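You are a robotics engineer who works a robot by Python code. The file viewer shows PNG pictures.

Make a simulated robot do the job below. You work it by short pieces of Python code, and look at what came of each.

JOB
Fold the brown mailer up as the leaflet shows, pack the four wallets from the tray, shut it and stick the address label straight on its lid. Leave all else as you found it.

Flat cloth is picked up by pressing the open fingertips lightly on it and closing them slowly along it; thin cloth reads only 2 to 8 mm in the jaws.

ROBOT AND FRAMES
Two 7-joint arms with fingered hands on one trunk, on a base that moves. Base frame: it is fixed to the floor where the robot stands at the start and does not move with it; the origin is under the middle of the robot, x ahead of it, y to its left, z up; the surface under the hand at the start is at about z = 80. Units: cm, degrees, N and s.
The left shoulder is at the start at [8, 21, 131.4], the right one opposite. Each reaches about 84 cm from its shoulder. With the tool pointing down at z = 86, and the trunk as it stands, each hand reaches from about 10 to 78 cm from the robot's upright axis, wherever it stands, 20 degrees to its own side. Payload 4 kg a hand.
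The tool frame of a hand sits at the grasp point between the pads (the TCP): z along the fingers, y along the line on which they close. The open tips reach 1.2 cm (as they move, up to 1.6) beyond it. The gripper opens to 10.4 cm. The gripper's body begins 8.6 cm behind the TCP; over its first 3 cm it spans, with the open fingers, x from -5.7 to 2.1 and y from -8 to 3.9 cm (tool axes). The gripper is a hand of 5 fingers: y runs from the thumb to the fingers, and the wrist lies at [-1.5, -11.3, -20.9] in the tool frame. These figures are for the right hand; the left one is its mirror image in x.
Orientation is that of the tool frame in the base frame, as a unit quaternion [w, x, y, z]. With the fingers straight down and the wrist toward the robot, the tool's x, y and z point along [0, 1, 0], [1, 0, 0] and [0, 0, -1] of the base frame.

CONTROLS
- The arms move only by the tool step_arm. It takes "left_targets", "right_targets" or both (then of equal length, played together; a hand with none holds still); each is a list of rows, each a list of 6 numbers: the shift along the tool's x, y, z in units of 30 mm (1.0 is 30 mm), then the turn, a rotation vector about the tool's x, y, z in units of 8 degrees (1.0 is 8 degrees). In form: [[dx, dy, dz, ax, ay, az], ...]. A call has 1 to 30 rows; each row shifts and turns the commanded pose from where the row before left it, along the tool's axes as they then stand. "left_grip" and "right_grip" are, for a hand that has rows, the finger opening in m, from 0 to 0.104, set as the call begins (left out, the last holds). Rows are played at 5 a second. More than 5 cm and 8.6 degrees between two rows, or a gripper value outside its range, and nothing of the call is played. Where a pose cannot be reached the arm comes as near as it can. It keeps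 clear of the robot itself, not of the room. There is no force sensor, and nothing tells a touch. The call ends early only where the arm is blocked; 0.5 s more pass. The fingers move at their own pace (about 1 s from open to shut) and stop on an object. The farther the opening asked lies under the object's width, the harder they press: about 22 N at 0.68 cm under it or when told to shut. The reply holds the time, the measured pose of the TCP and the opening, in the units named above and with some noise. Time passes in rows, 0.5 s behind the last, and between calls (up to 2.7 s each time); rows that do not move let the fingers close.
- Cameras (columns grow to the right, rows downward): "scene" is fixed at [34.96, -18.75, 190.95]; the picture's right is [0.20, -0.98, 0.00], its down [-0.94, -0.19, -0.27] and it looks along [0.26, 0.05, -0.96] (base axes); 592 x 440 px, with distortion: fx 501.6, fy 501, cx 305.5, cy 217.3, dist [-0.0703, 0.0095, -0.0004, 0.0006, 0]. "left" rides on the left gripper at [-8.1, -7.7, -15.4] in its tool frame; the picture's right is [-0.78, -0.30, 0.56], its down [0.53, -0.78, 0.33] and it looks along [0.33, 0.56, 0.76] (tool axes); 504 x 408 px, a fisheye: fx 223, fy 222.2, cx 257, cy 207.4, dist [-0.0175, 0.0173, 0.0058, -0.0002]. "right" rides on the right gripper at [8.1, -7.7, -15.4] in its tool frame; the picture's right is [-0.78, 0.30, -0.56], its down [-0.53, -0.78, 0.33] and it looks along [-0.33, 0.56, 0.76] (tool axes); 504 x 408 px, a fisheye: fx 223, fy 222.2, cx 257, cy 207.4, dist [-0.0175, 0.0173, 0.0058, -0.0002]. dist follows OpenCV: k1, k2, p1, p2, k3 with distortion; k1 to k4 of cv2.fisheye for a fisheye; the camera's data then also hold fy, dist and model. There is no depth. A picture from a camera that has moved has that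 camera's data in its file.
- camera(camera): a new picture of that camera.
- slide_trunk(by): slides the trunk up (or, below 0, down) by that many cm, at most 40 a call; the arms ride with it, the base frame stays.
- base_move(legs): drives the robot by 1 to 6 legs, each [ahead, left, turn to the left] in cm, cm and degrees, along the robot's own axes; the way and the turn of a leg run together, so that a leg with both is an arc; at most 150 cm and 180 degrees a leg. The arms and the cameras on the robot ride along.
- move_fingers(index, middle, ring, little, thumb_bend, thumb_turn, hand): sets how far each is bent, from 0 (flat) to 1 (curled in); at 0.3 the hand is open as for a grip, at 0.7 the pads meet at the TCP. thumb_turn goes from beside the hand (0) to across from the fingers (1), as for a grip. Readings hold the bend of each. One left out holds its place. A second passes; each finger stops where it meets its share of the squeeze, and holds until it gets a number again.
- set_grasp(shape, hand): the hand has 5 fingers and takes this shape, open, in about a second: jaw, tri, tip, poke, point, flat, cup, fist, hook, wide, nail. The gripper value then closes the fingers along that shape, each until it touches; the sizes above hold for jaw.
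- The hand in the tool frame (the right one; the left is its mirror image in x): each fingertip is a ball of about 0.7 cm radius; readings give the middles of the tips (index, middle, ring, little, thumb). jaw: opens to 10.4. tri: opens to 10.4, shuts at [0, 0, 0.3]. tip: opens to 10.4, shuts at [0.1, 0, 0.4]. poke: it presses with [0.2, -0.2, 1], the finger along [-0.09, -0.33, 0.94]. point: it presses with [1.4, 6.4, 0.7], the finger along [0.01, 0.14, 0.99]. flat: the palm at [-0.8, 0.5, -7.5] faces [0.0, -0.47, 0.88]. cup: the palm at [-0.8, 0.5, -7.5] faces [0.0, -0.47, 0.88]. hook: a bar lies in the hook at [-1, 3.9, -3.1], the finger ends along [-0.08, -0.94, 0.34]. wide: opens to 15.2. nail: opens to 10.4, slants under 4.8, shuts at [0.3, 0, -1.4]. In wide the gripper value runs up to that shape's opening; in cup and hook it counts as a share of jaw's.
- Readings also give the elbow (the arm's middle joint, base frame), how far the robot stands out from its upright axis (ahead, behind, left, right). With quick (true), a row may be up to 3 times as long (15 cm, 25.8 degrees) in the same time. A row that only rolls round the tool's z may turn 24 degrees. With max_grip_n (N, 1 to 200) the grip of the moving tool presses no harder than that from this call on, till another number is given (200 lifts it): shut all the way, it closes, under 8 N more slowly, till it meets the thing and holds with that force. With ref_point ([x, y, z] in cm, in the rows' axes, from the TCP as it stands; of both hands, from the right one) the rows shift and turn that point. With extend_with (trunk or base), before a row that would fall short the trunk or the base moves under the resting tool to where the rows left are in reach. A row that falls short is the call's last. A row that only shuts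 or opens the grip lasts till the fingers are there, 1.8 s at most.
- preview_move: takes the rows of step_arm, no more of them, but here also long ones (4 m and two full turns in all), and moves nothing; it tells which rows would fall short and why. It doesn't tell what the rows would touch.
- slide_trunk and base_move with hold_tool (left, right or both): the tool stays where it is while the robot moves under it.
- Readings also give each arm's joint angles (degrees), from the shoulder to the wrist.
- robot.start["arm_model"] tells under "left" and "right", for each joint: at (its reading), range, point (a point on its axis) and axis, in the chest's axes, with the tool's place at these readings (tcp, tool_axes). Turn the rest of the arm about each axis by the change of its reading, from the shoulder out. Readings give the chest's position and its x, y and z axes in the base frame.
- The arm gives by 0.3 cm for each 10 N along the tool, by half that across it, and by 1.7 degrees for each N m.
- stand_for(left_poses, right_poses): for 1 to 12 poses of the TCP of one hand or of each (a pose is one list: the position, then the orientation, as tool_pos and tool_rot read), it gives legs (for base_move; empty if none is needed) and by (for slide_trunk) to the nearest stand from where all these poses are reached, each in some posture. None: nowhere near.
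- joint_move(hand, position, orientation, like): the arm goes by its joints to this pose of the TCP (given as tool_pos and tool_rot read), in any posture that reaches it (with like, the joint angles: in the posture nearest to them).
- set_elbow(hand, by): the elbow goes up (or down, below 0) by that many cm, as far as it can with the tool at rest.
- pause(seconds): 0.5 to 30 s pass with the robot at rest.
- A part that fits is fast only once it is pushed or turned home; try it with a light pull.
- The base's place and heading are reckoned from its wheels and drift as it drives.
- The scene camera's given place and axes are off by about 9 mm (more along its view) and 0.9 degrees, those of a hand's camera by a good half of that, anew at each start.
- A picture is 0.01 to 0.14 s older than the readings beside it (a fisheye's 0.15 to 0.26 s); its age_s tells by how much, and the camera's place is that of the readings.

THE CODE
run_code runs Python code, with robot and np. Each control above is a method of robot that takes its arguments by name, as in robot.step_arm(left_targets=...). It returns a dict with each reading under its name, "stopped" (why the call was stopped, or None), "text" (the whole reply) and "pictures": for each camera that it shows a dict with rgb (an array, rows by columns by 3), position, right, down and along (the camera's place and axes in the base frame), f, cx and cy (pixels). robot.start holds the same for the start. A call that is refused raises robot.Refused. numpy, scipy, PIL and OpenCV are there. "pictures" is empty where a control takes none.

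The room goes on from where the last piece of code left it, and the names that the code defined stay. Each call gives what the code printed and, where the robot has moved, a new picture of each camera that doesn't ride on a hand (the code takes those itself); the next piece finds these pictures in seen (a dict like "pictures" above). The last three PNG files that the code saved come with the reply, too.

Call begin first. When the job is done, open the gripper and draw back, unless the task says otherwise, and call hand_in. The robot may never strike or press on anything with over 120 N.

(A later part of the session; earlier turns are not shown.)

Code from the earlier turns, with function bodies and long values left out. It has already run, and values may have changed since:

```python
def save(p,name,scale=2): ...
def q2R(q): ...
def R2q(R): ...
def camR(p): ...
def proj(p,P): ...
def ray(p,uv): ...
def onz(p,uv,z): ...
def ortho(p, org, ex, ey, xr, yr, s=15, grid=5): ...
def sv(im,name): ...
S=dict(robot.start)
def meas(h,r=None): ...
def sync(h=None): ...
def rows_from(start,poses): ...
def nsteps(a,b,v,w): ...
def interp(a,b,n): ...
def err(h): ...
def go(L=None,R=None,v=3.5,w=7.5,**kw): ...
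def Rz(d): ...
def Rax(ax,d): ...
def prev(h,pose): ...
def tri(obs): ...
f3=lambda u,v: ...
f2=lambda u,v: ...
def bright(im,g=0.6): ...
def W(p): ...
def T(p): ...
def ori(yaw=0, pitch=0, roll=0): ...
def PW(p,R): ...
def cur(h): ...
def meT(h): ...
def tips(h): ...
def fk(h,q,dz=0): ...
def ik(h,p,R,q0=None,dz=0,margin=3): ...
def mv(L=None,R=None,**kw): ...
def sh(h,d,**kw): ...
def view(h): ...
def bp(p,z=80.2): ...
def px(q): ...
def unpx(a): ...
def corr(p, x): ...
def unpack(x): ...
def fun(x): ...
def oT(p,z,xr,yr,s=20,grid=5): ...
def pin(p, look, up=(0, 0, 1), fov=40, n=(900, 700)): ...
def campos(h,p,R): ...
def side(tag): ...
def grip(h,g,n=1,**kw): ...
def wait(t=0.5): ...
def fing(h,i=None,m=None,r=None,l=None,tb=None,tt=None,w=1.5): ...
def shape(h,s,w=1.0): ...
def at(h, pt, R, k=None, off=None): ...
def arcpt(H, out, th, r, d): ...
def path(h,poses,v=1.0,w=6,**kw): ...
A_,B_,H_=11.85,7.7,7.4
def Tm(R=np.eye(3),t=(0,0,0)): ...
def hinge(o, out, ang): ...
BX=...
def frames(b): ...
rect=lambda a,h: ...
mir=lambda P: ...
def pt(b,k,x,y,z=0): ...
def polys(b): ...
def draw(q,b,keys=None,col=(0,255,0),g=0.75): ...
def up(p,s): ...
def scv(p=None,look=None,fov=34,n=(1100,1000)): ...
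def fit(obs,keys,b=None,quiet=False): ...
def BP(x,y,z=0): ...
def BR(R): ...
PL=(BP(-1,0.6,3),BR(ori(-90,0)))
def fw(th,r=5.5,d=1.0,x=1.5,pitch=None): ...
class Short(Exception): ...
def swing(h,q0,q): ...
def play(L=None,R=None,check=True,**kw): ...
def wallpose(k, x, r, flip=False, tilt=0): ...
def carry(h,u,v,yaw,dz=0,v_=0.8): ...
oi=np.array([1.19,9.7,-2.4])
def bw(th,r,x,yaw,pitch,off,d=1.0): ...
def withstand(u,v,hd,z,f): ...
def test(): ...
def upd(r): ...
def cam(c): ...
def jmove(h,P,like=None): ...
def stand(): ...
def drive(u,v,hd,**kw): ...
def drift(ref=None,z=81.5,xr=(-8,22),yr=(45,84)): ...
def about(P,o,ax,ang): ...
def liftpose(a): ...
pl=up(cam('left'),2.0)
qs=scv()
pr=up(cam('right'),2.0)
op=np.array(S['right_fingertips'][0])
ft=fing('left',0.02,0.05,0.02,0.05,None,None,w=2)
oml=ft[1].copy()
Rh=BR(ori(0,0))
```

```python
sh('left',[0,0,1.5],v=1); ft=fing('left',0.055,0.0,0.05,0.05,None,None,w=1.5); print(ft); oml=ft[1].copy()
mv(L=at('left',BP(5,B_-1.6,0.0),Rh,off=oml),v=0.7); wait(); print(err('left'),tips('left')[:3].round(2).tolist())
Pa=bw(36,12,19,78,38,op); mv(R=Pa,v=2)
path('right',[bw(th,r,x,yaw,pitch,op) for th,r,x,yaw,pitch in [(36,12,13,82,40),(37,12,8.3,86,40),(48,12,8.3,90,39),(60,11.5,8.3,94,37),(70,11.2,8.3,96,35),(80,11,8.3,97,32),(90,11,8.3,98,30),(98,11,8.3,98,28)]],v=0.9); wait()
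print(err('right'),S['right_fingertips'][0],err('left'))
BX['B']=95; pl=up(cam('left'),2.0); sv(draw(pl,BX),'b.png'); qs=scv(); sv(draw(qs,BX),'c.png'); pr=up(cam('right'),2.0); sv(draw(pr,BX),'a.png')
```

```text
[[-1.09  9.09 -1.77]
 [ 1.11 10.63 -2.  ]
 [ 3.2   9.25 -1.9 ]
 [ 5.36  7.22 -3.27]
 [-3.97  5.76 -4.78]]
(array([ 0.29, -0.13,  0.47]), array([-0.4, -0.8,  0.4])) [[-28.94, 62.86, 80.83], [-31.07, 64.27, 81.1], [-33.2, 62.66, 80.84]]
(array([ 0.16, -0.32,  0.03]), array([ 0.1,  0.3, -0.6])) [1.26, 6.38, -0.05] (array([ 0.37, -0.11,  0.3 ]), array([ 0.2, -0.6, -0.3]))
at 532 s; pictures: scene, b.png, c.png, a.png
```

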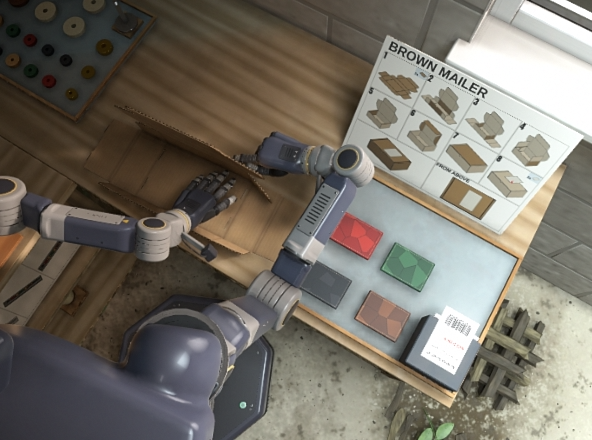

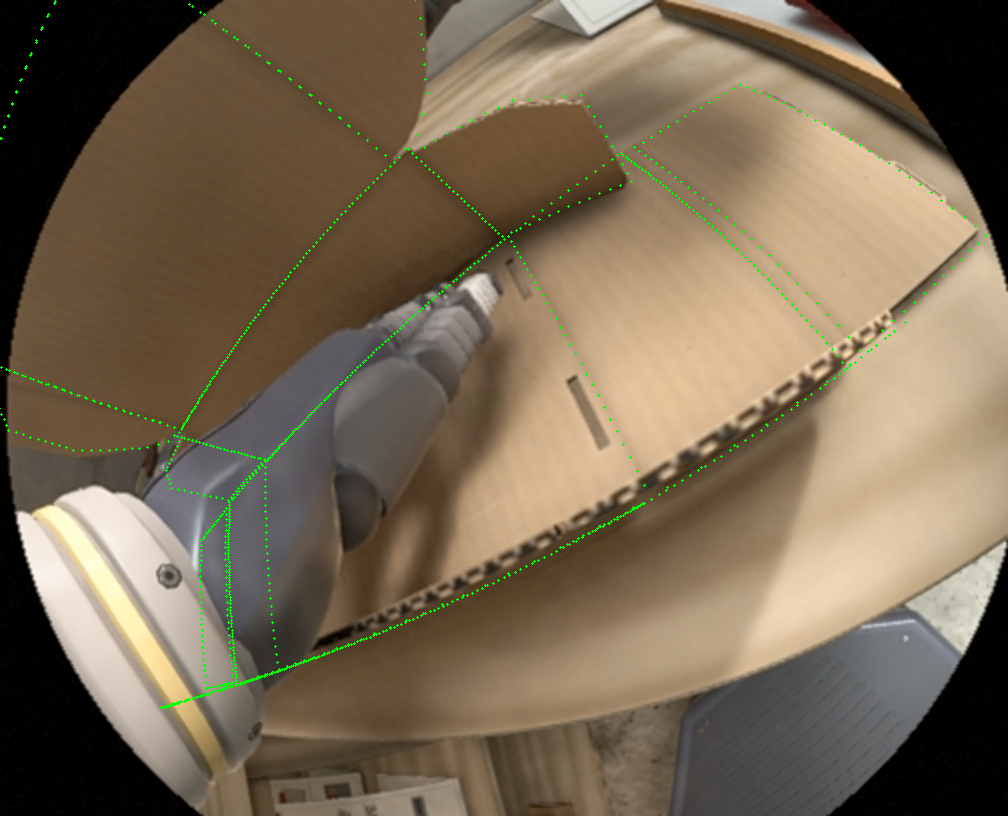

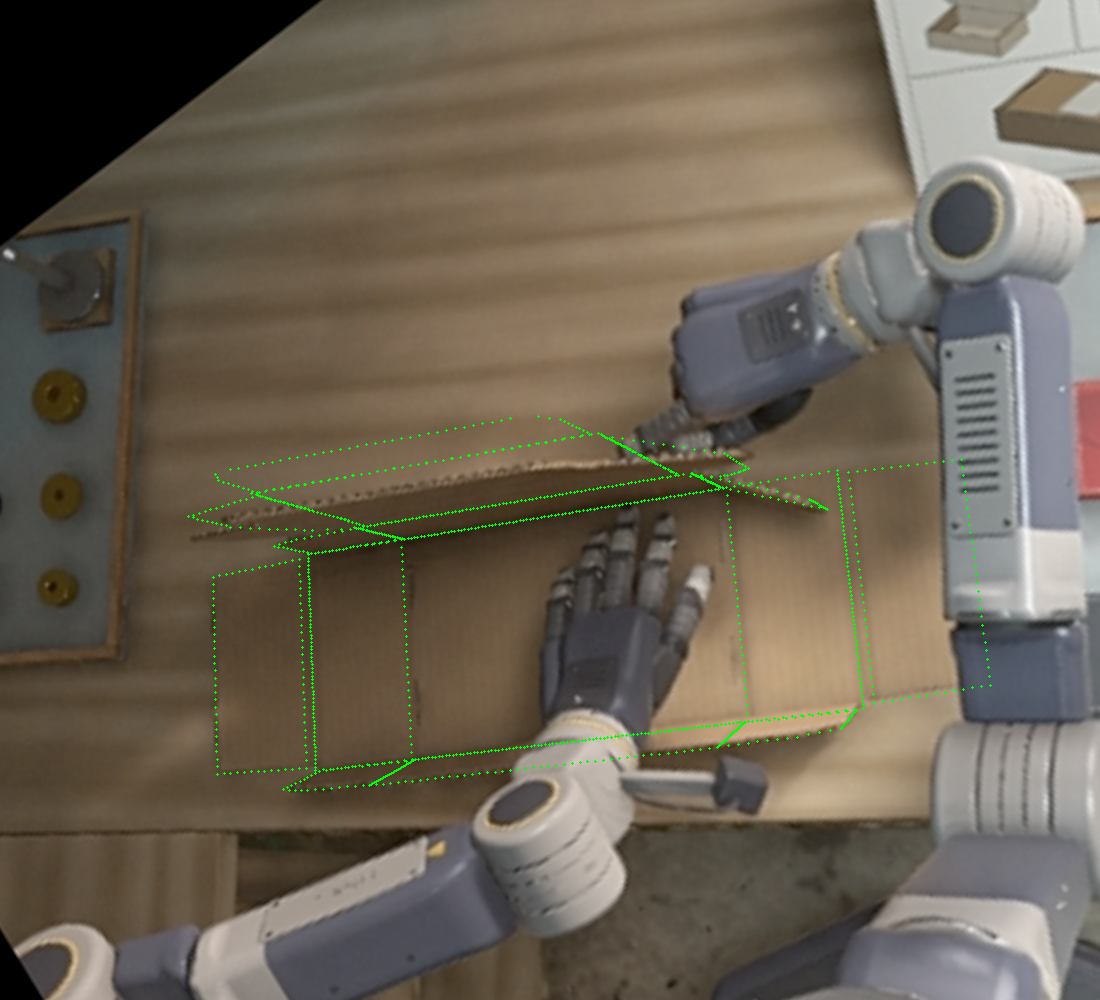

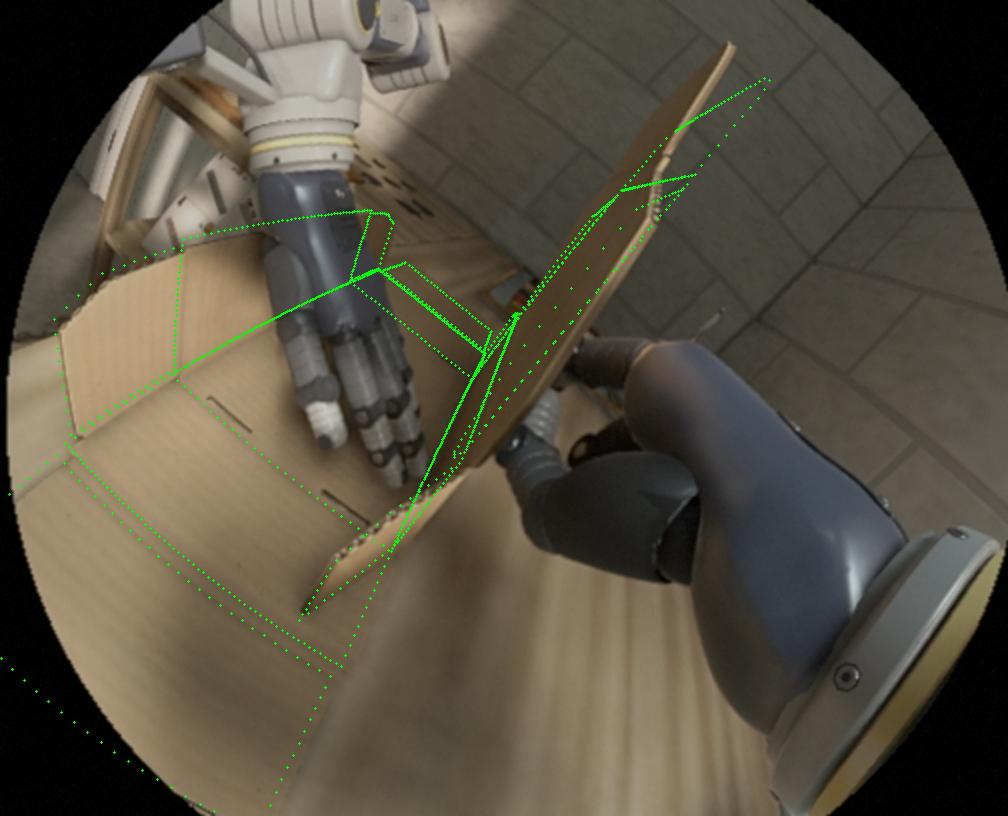

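```python
path('right',[bw(th,r,x,yaw,pitch,op) for th,r,x,yaw,pitch in [(85,11,8.3,97,30),(70,11.2,8.3,96,33),(58,11.5,8.3,92,35),(58,11.5,15,88,33),(60,11.5,21.5,80,30)]],v=1.2)
mv(R=at('right',BP(21.5,1,11),BR(ori(50,25)),off=op)); wait(2)
BX['B']=68;BX['lid']=0; pl=up(cam('left'),2.0); sv(draw(pl,BX),'b.png'); qs=scv(); sv(draw(qs,BX),'c.png'); pr=up(cam('right'),2.0); sv(draw(pr,BX),'a.png')
```

```text
at 541 s; pictures: scene, b.png, c.png, a.png
```

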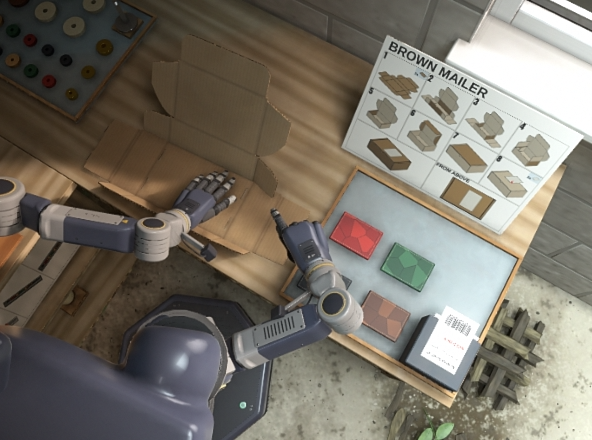

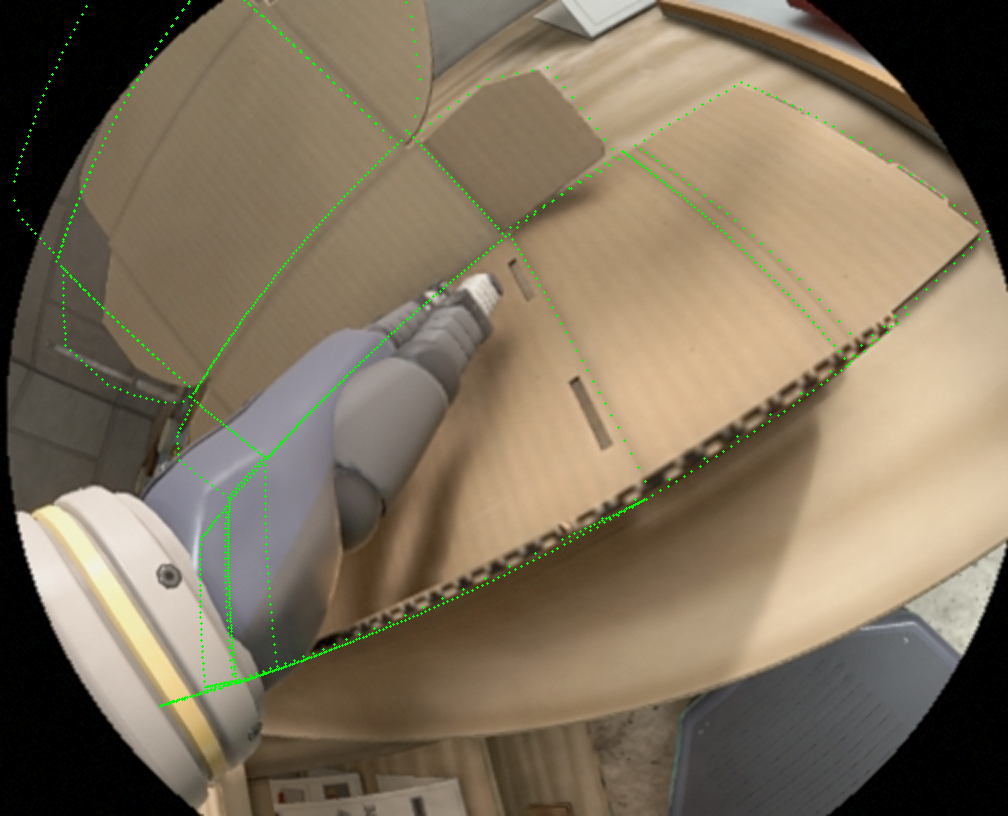

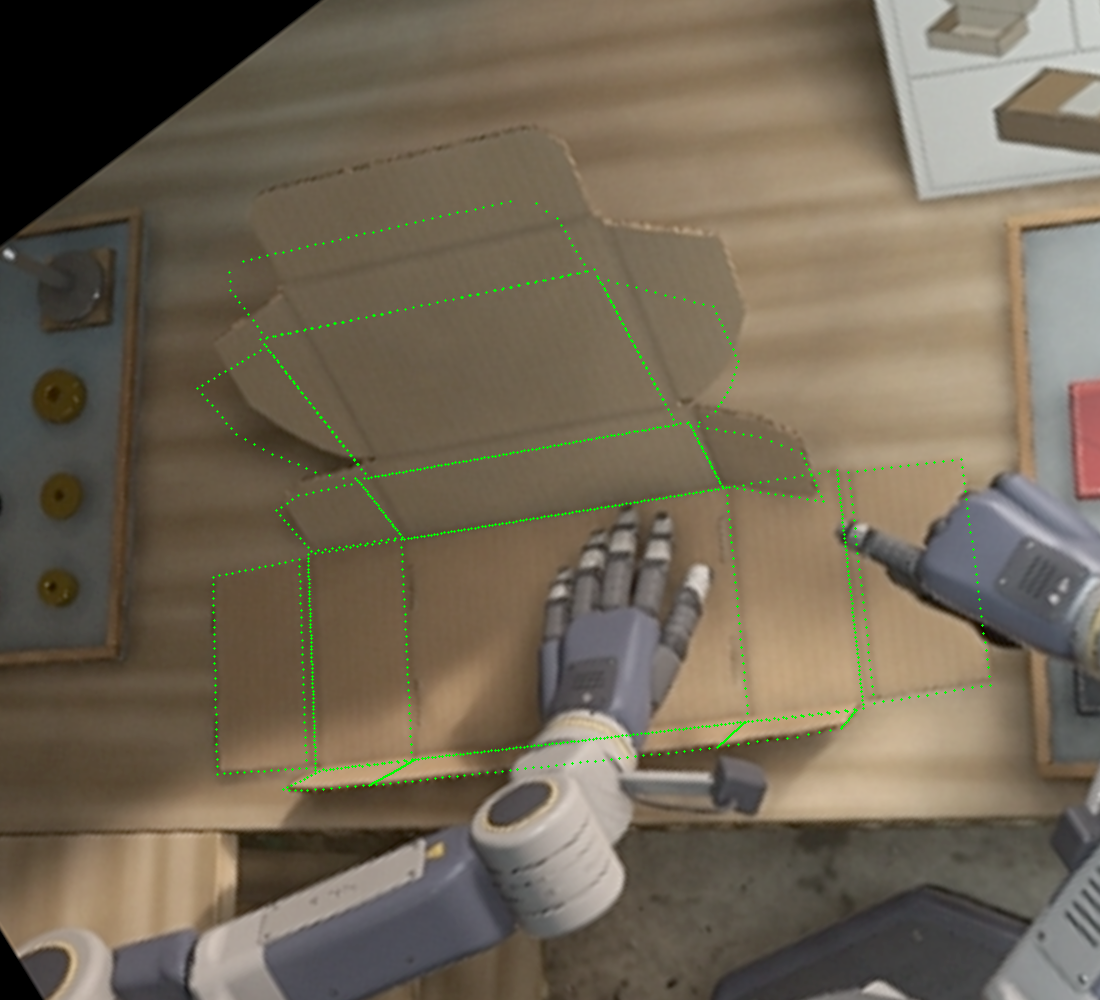

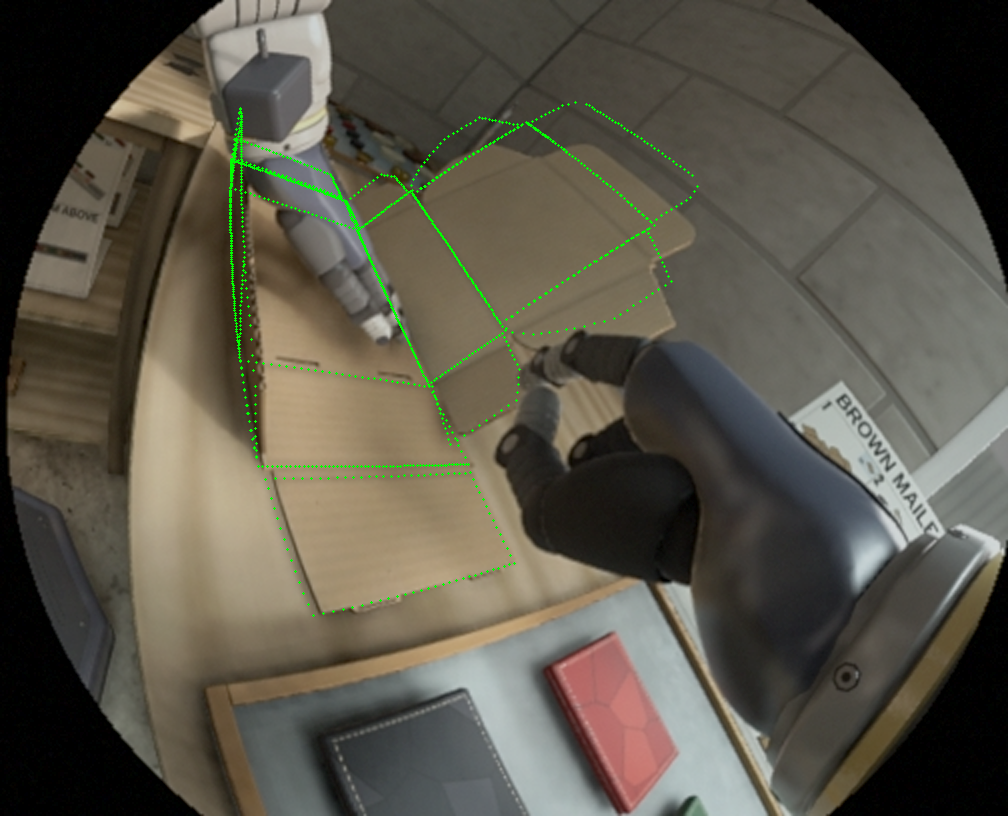

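```python
fit([(qs,('lid',10.8,14.95),(600,215)),(qs,('lid',-10.8,14.95),(281,289)),(qs,('lid',10.8,0),(678,403)),(pl,('lid',10.8,0),(408,143)),(pl,('BR',-0.25,7.2),(605,153)),(qs,('BR',-0.25,7.2),(818,482))],['B','lid','BR'])
mv(R=bw(60,11.5,22.5,80,30,op))
path('right',[bw(th,r,x,yaw,pitch,op) for th,r,x,yaw,pitch in [(48,11.5,21,82,35),(48,11.5,15,86,38),(50,11.5,8.3,90,38),(60,11.2,8.3,94,37),(70,10.5,8.3,96,35),(80,10,8.3,97,32),(90,9.5,8.3,98,30),(100,9,8.3,99,28),(106,9,8.3,99,26)]],v=0.9); wait()
print(err('right'),S['right_fingertips'][0],err('left'),tips('left')[:3].round(2).tolist())
BX['B']=105; pl=up(cam('left'),2.0); sv(draw(pl,BX),'b.png')
path('right',[bw(th,9,8.3,99,24,op) for th in (110,115)],v=0.3); wait()
print(err('right'),S['right_fingertips'][0],err('left'),tips('left')[:3].round(2).tolist())
BX['B']=115; pl=up(cam('left'),2.0); sv(draw(pl,BX),'c.png'); pr=up(cam('right'),2.0); sv(draw(pr,BX),'a.png')
```

```text
{'B': 52.17, 'lid': 5.74, 'BR': 14.11} [0.11 0.32 0.1  0.22 0.45 0.46]
(array([ 0.34, -0.03,  0.16]), array([ 0.6, -0.1, -0.8])) [1.36, 6.54, -0.08] (array([ 0.4 , -0.22,  0.41]), array([-0.1, -1.1, -0.1])) [[-28.39, 63.64, 81.55], [-31.1, 64.33, 80.94], [-33.07, 62.93, 81.0]]
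(array([ 0.39, -0.22,  0.44]), array([ 1. ,  0.1, -1.4])) [1.39, 6.29, 0.01] (array([ 0.51, -0.3 ,  0.53]), array([-0.2, -1.6,  0. ])) [[-28.39, 63.75, 81.77], [-31.1, 64.44, 81.17], [-33.07, 63.03, 81.21]]
at 552 s; pictures: scene, b.png, c.png, a.png
```

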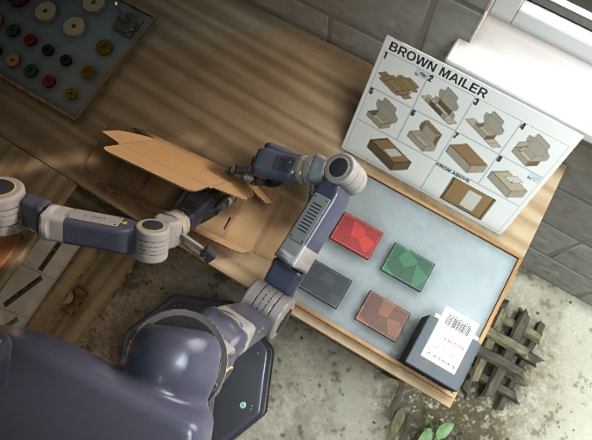

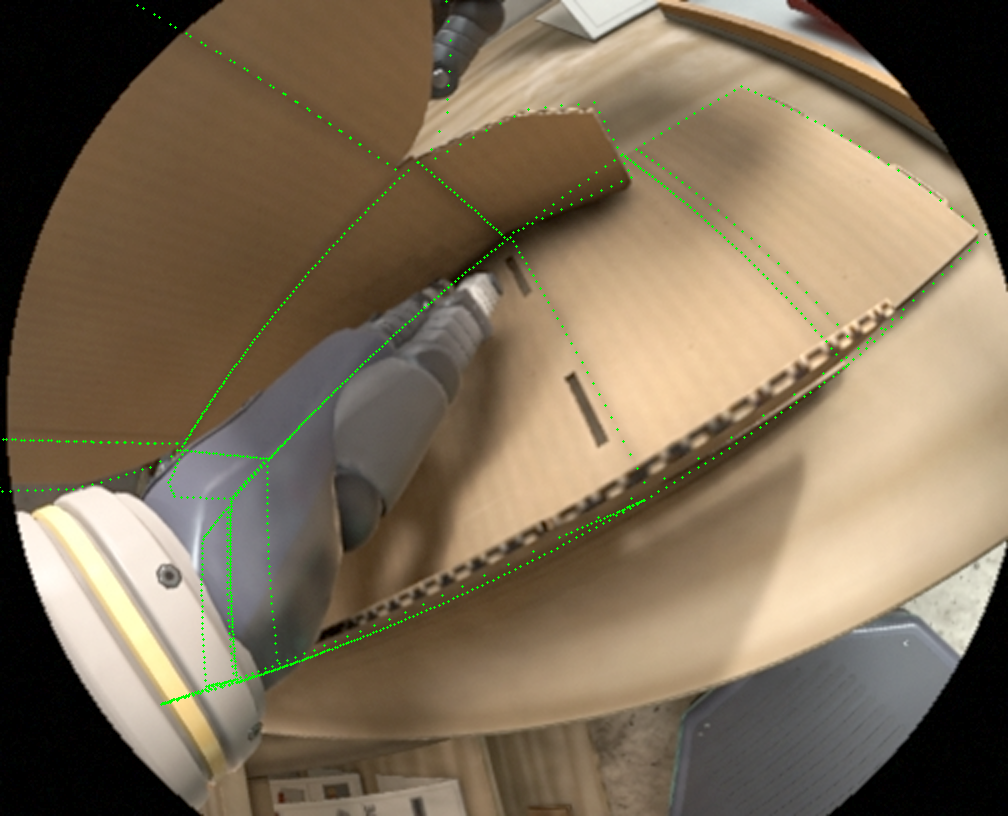

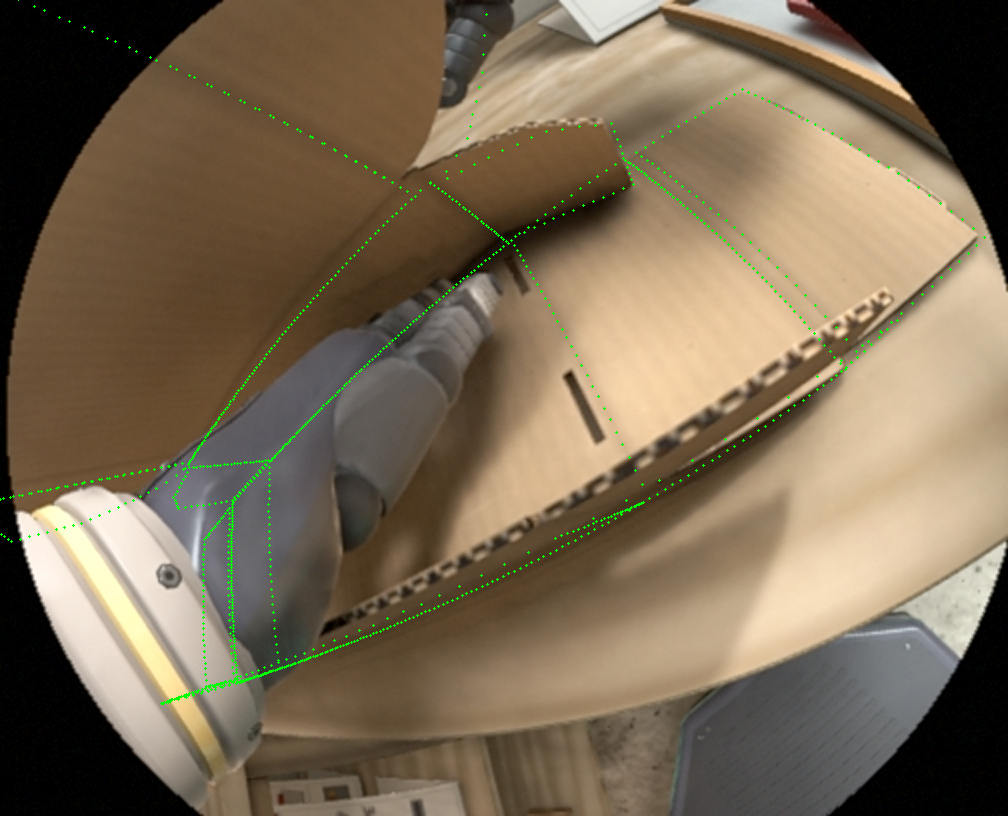

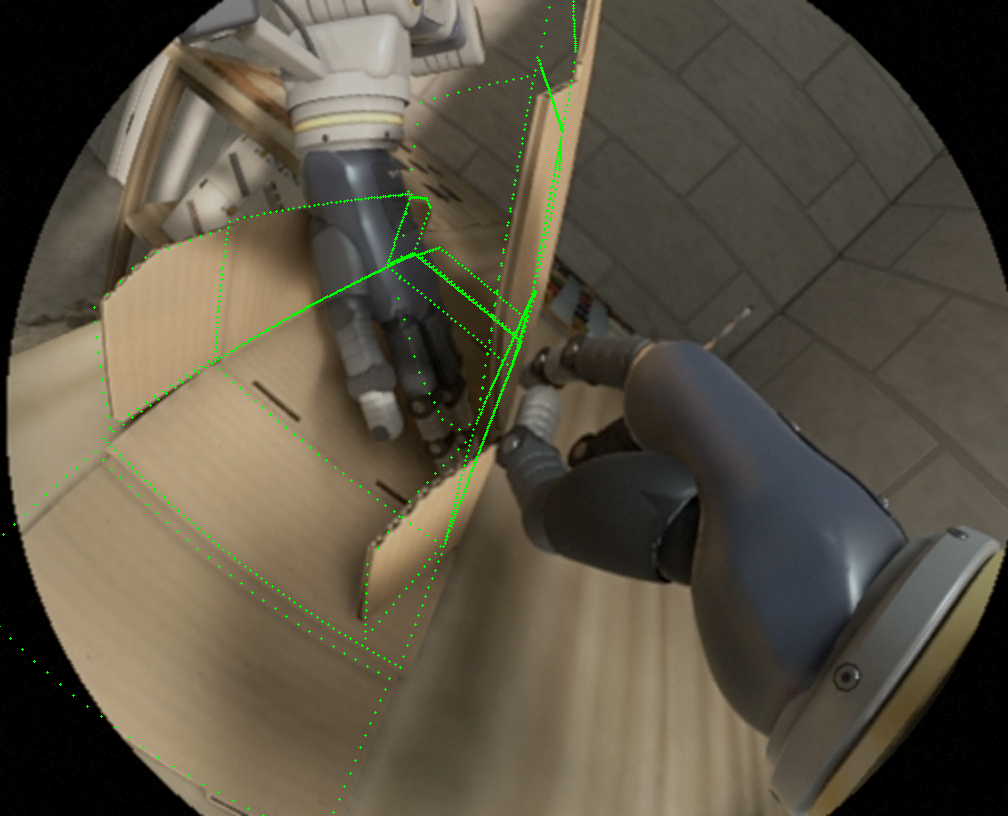

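```python
for ths in [(120,124),(128,132)]:
    path('right',[bw(th,8.8,8.3,99,22,op) for th in ths],v=0.3); wait()
    print(err('right'),S['right_fingertips'][0],err('left'),tips('left')[:3].round(2).tolist())
BX['B']=125; pr=up(cam('right'),2.0); sv(draw(pr,BX),'a.png')
path('right',[bw(th,9,8.3,98,26,op) for th in (120,110,100,90,80,70)],v=0.8); wait(2)
BX['B']=88; pl=up(cam('left'),2.0); sv(draw(pl,BX),'b.png'); pr=up(cam('right'),2.0); sv(draw(pr,BX),'c.png')
```

```text
(array([ 0.09, -0.22,  0.21]), array([ 0.2,  0.2, -0.2])) [1.48, 5.48, 0.23] (array([ 0.13, -0.25,  0.37]), array([-0.1, -1. , -0.1])) [[-28.2, 63.5, 81.49], [-30.81, 64.0, 80.62], [-32.83, 62.59, 80.74]]
(array([ 0.22, -0.24,  0.16]), array([ 0.2,  0.2, -0.5])) [1.34, 6.43, -0.13] (array([ 0.17, -0.15,  0.43]), array([ 0. , -1.1, -0.1])) [[-28.25, 63.09, 81.69], [-31.05, 63.95, 80.61], [-32.93, 62.58, 80.83]]
at 562 s; pictures: scene, a.png, b.png, c.png
```

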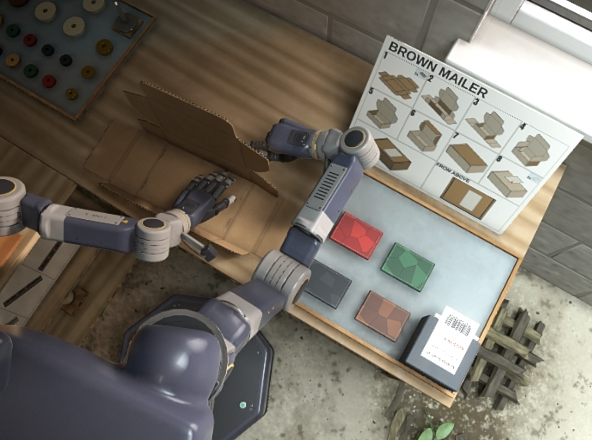

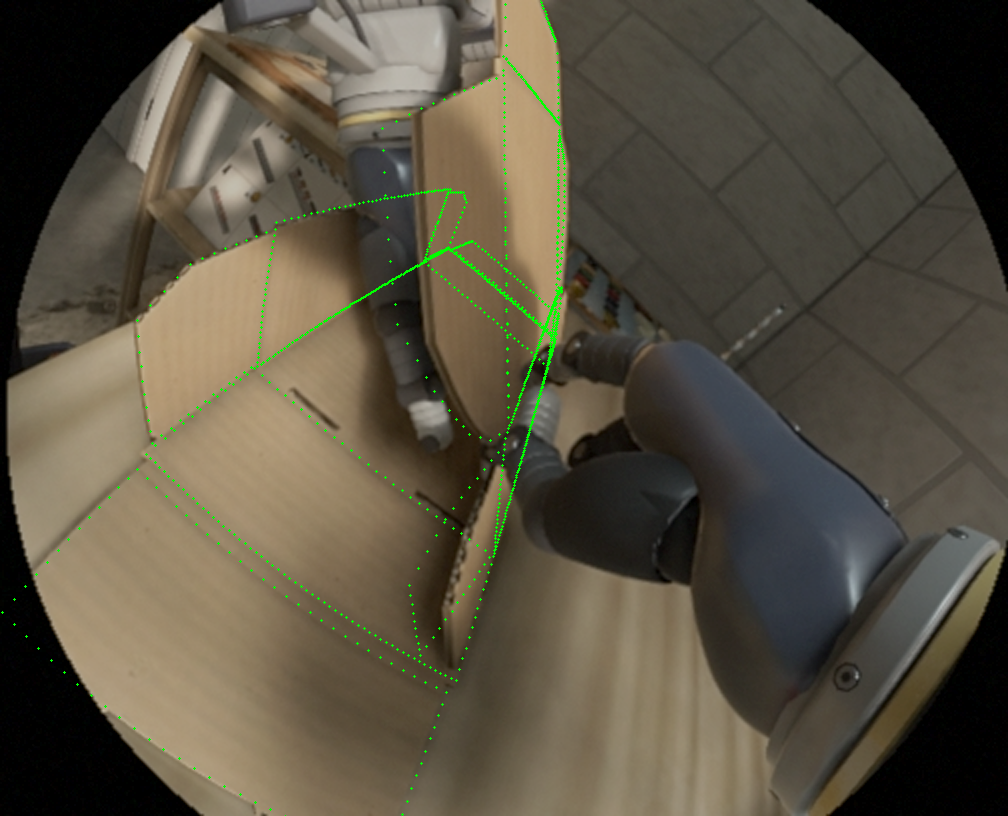

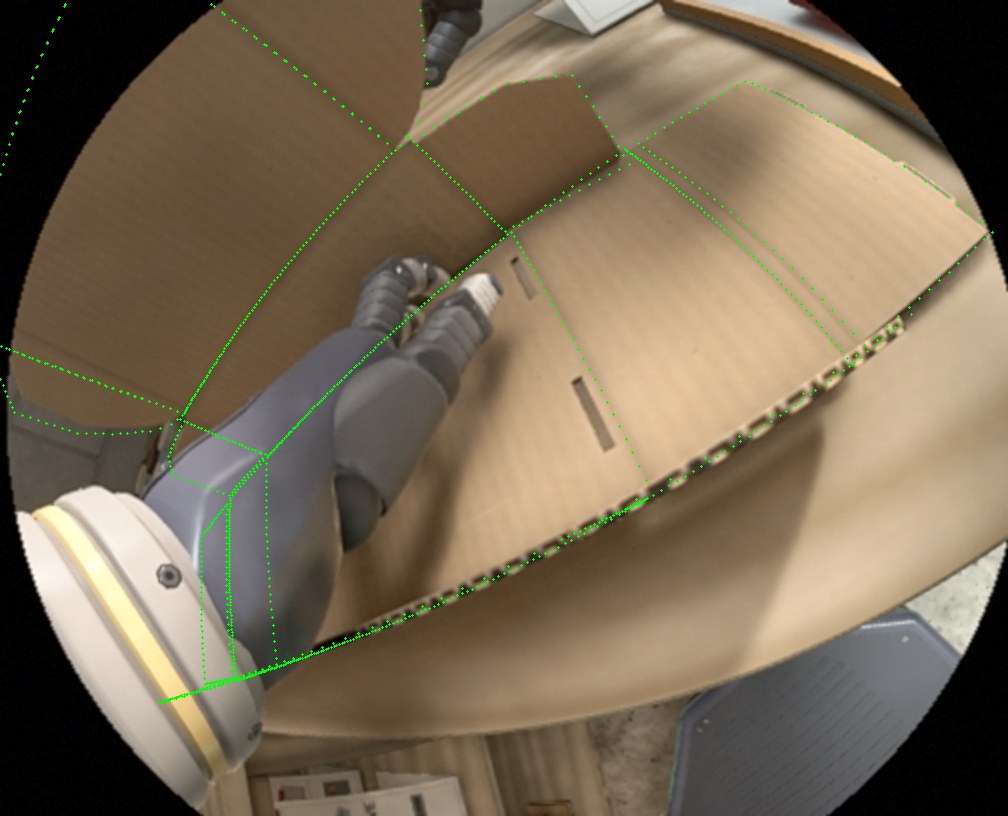

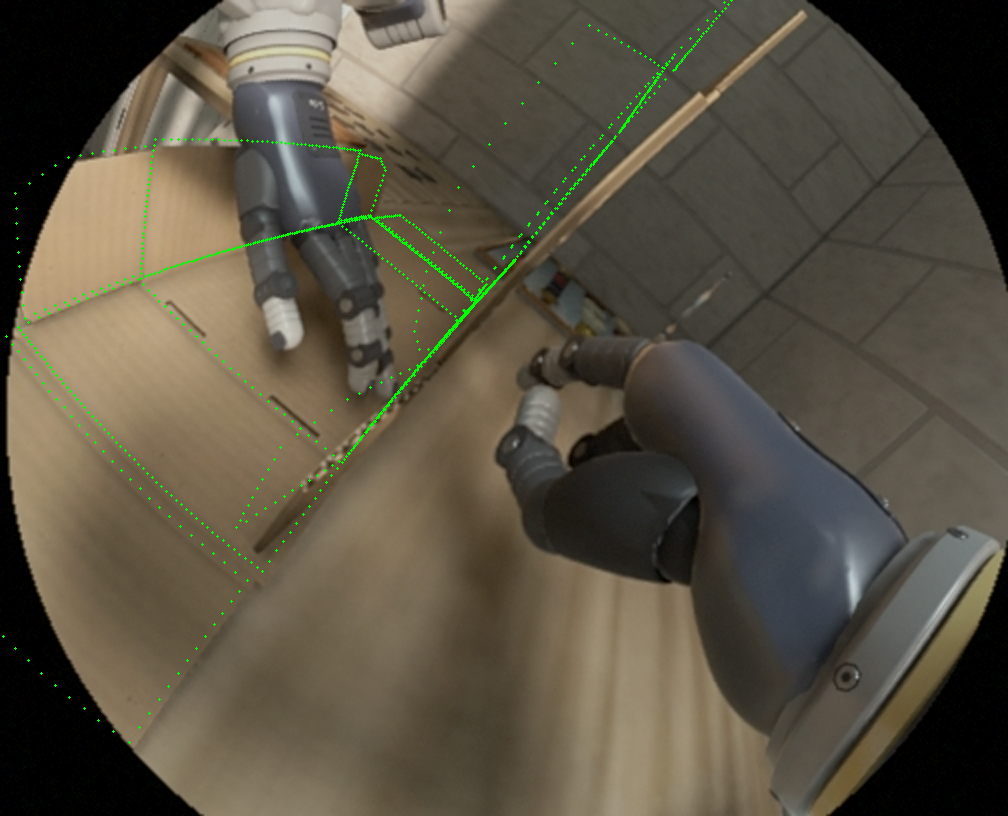

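```python
b=dict(BX); fit([(pr,('tuck',10.3,5.5),(803,15)),(pr,('lid',10.8,14.95),(712,96)),(pl,('lid',10.8,0),(399,148)),(pl,('BR',-0.25,7.2),(619,153))],['B','lid','BR'],b)
sh('left',[0,0,1.5],v=1); ft=fing('left',0.055,0.0,0.05,0.05,None,None,w=1.0)
mv(L=at('left',BP(5,B_-2.8,1.5),Rh,off=oml),v=0.7); mv(L=at('left',BP(5,B_-2.8,0.0),Rh,off=oml),v=0.7)
path('right',[bw(th,8.8,8.3,99,np.interp(th,[80,140],[28,18]),op) for th in (80,90,100,110,120,126,132,137,141)],v=0.6); wait(3)
print(err('right'),S['right_fingertips'][0],err('left'),tips('left')[:3].round(2).tolist())
BX['B']=134;BX['lid']=-3;BX['BR']=2; pr=up(cam('right'),2.0); sv(draw(pr,BX),'a.png')
path('right',[bw(th,9,8.3,98,26,op) for th in (130,120,110,100,90,80,72)],v=0.8); wait(3)
BX['B']=90;BX['lid']=0;BX['BR']=5; pl=up(cam('left'),2.0); sv(draw(pl,BX),'b.png'); pr=up(cam('right'),2.0); sv(draw(pr,BX),'c.png')
```

```text
{'B': 83.85, 'lid': 4.37, 'BR': 3.76} [0.17 0.2  0.21 0.04]
(array([ 0.06, -0.08,  0.1 ]), array([ 0.4,  0.1, -0.5])) [1.49, 6.32, -0.1] (array([ 0.31, -0.08,  0.57]), array([ 0.1, -0.7, -0.1])) [[-28.56, 62.21, 81.45], [-31.1, 62.84, 80.75], [-33.03, 61.47, 80.71]]
at 582 s; pictures: scene, a.png, b.png, c.png
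```

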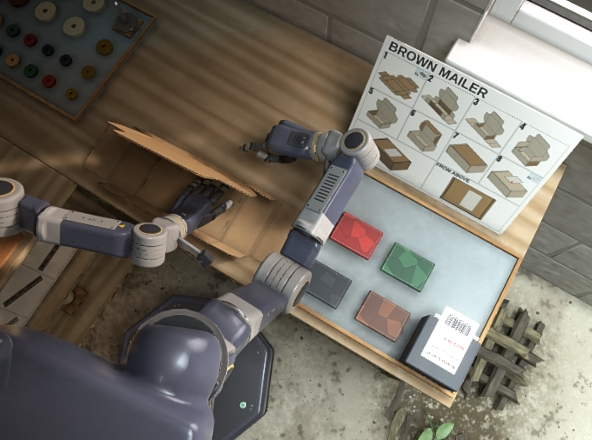

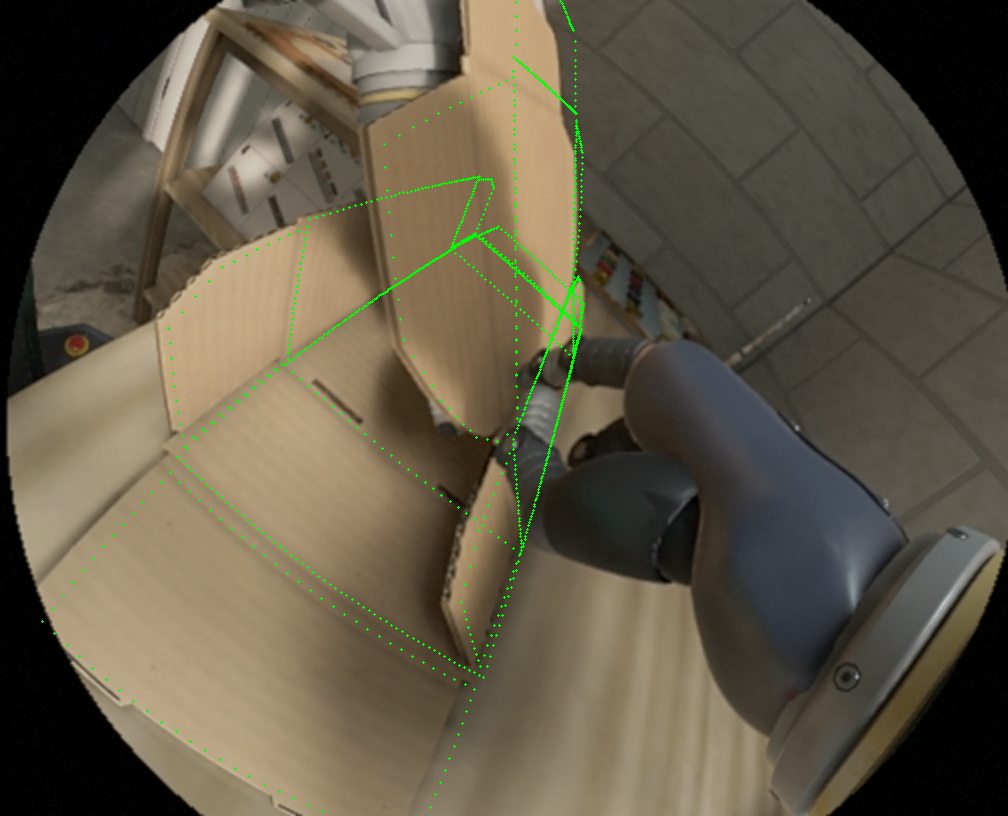

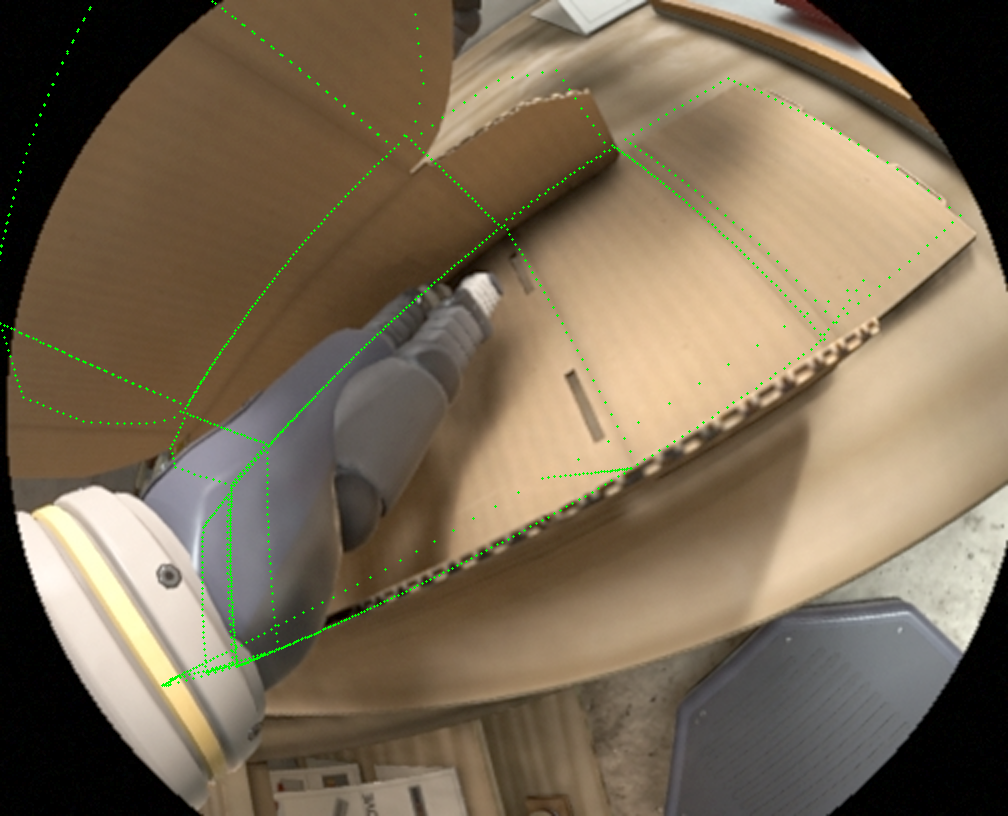

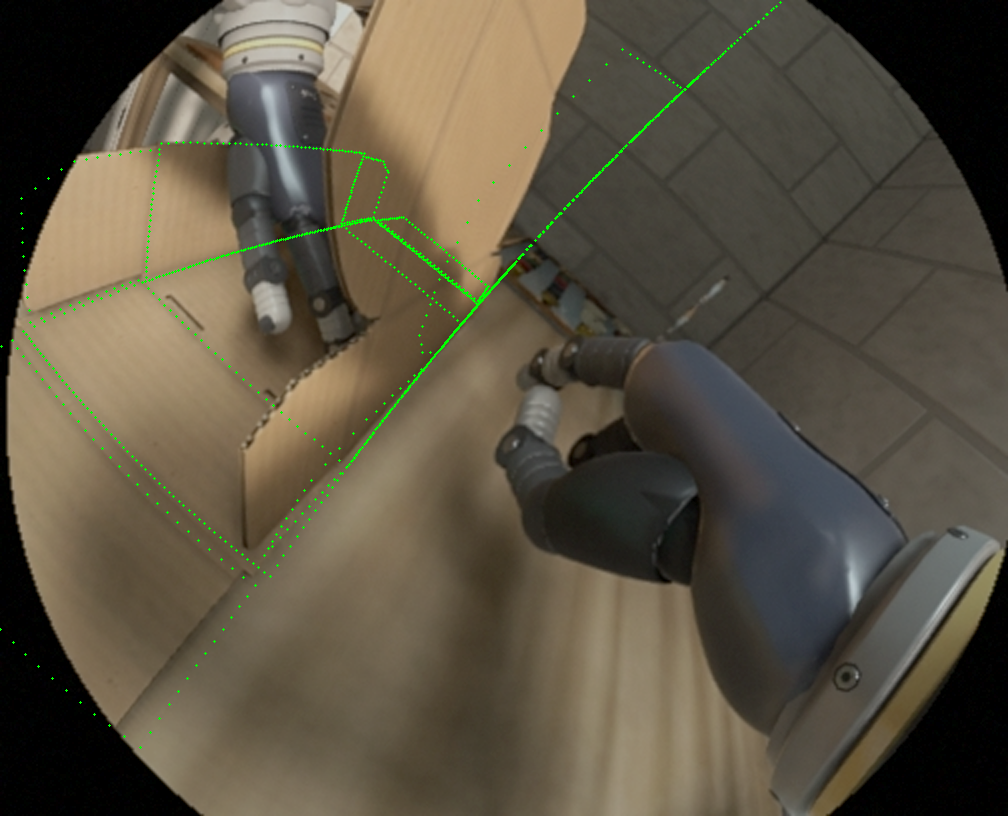

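```python
b=dict(BX); b['B']=110
fit([(pr,('lid',10.8,0),(378,318)),(pr,('BR',-0.25,7.2),(247,546)),(pr,('BR',-5.6,7.2),(246,445)),(pl,('lid',10.8,0),(413,172)),(pl,('BR',-0.25,7.2),(619,152)),(pl,('BR',-5.6,7.2),(590,92)),(pl,('SR2',7.15,7.15),(975,238)),(pl,('SR2',-7.15,7.15),(738,82))],['u','v','yaw','B','BR'],b)
BX.update(b); wait(20)
pr=up(cam('right'),2.0); sv(draw(pr,BX),'c.png'); qs=scv(); sv(draw(qs,BX),'b.png')
```

```text
{'u': -35.81, 'v': 57.39, 'yaw': 1.9, 'B': 110.64, 'BR': 4.49} [0.01 0.21 0.21 0.19 0.16 0.19 0.11 0.17]
at 602 s; pictures: scene, c.png, b.png
```

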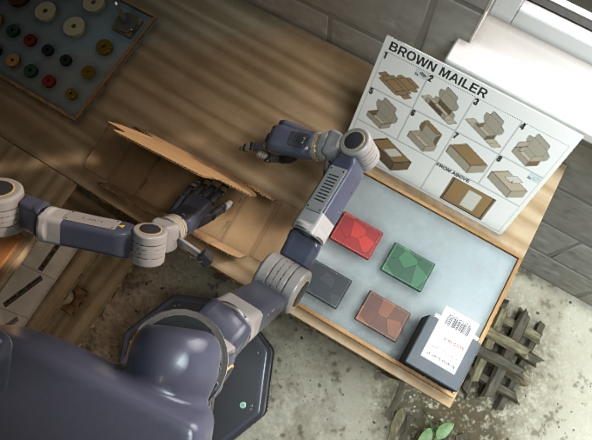

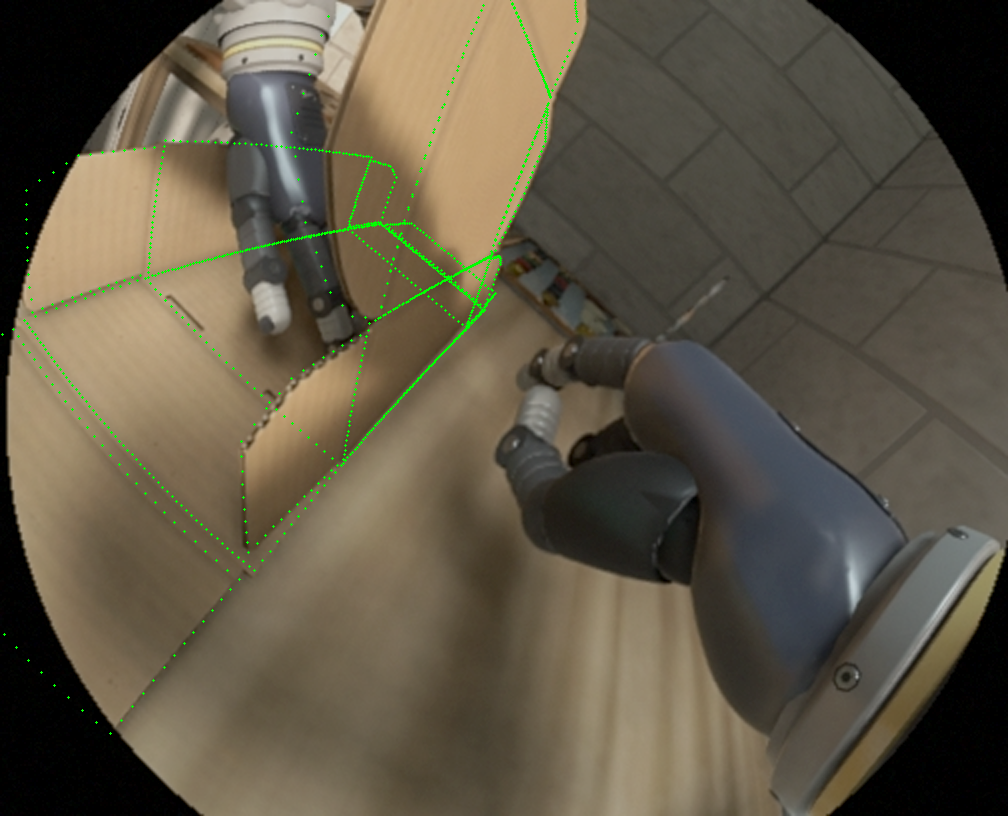

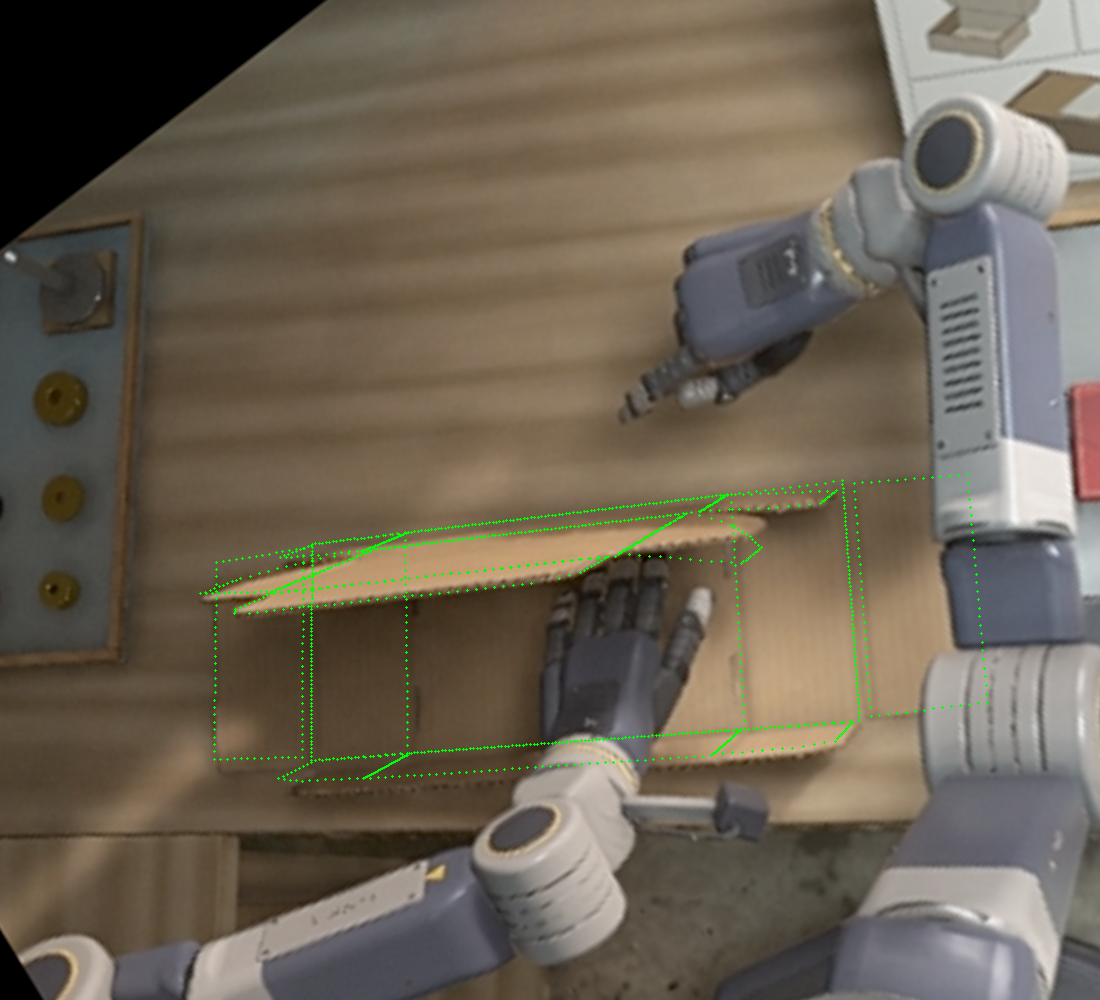

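```python
BX['DR']=0
path('right',[bw(th,r,x,yaw,pitch,op) for th,r,x,yaw,pitch in [(72,10,15,92,28),(75,11,22,80,28)]],v=2)
mv(R=at('right',BP(26,-4,14),BR(ori(55,25)),off=op))
sh('left',[0,-2,3],v=1.5); mv(L=at('left',BP(0,-2,12),BR(ori(-20,0)),off=oml))
shape('left','jaw',2)
PL=(BP(-2,-2.2,10),BR(ori(-85,0))); print(ik('left',*PL)); mv(L=(BP(-4,-6,12),BR(ori(-50,0)))); mv(L=PL)
wait(); print(S['left_joint angles'])
pl=up(cam('left'),2.0); sv(draw(pl,BX),'a.png'); pr=up(cam('right'),2.0); sv(draw(pr,BX),'c.png'); qs=scv(); sv(draw(qs,BX),'b.png')
```

```text
right hand would fall short: row 6 (row 6: joint 1, 6 at its end (1 is at the shoulder); short by 2.5 cm and 3.0 degrees; another posture of the arm reaches the last pose; with extend_with the robot looks for a place from which the rows are in reach)
right 
Traceback (most recent call last):
  File "code68", line 4, in <module>
    mv(R=at('right',BP(26,-4,14),BR(ori(55,25)),off=op))
    ~~^^^^^^^^^^^^^^^^^^^^^^^^^^^^^^^^^^^^^^^^^^^^^^^^^^
  File "code10", line 35, in mv
    return go(f(L,'left'),f(R,'right'),**kw)
  File "code3", line 48, in go
    return play(interp(CMD['left'],L,n) if L is not None else None,interp(CMD['right'],R,n) if R is not None else None,**kw)
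  File "code37", line 12, in play
    if 'fall short' in t: print(t.split('fingertips')[0]); raise Short()
                                                           ^^^^^^^^^^^^^
Short
at 604 s; pictures: scene
```

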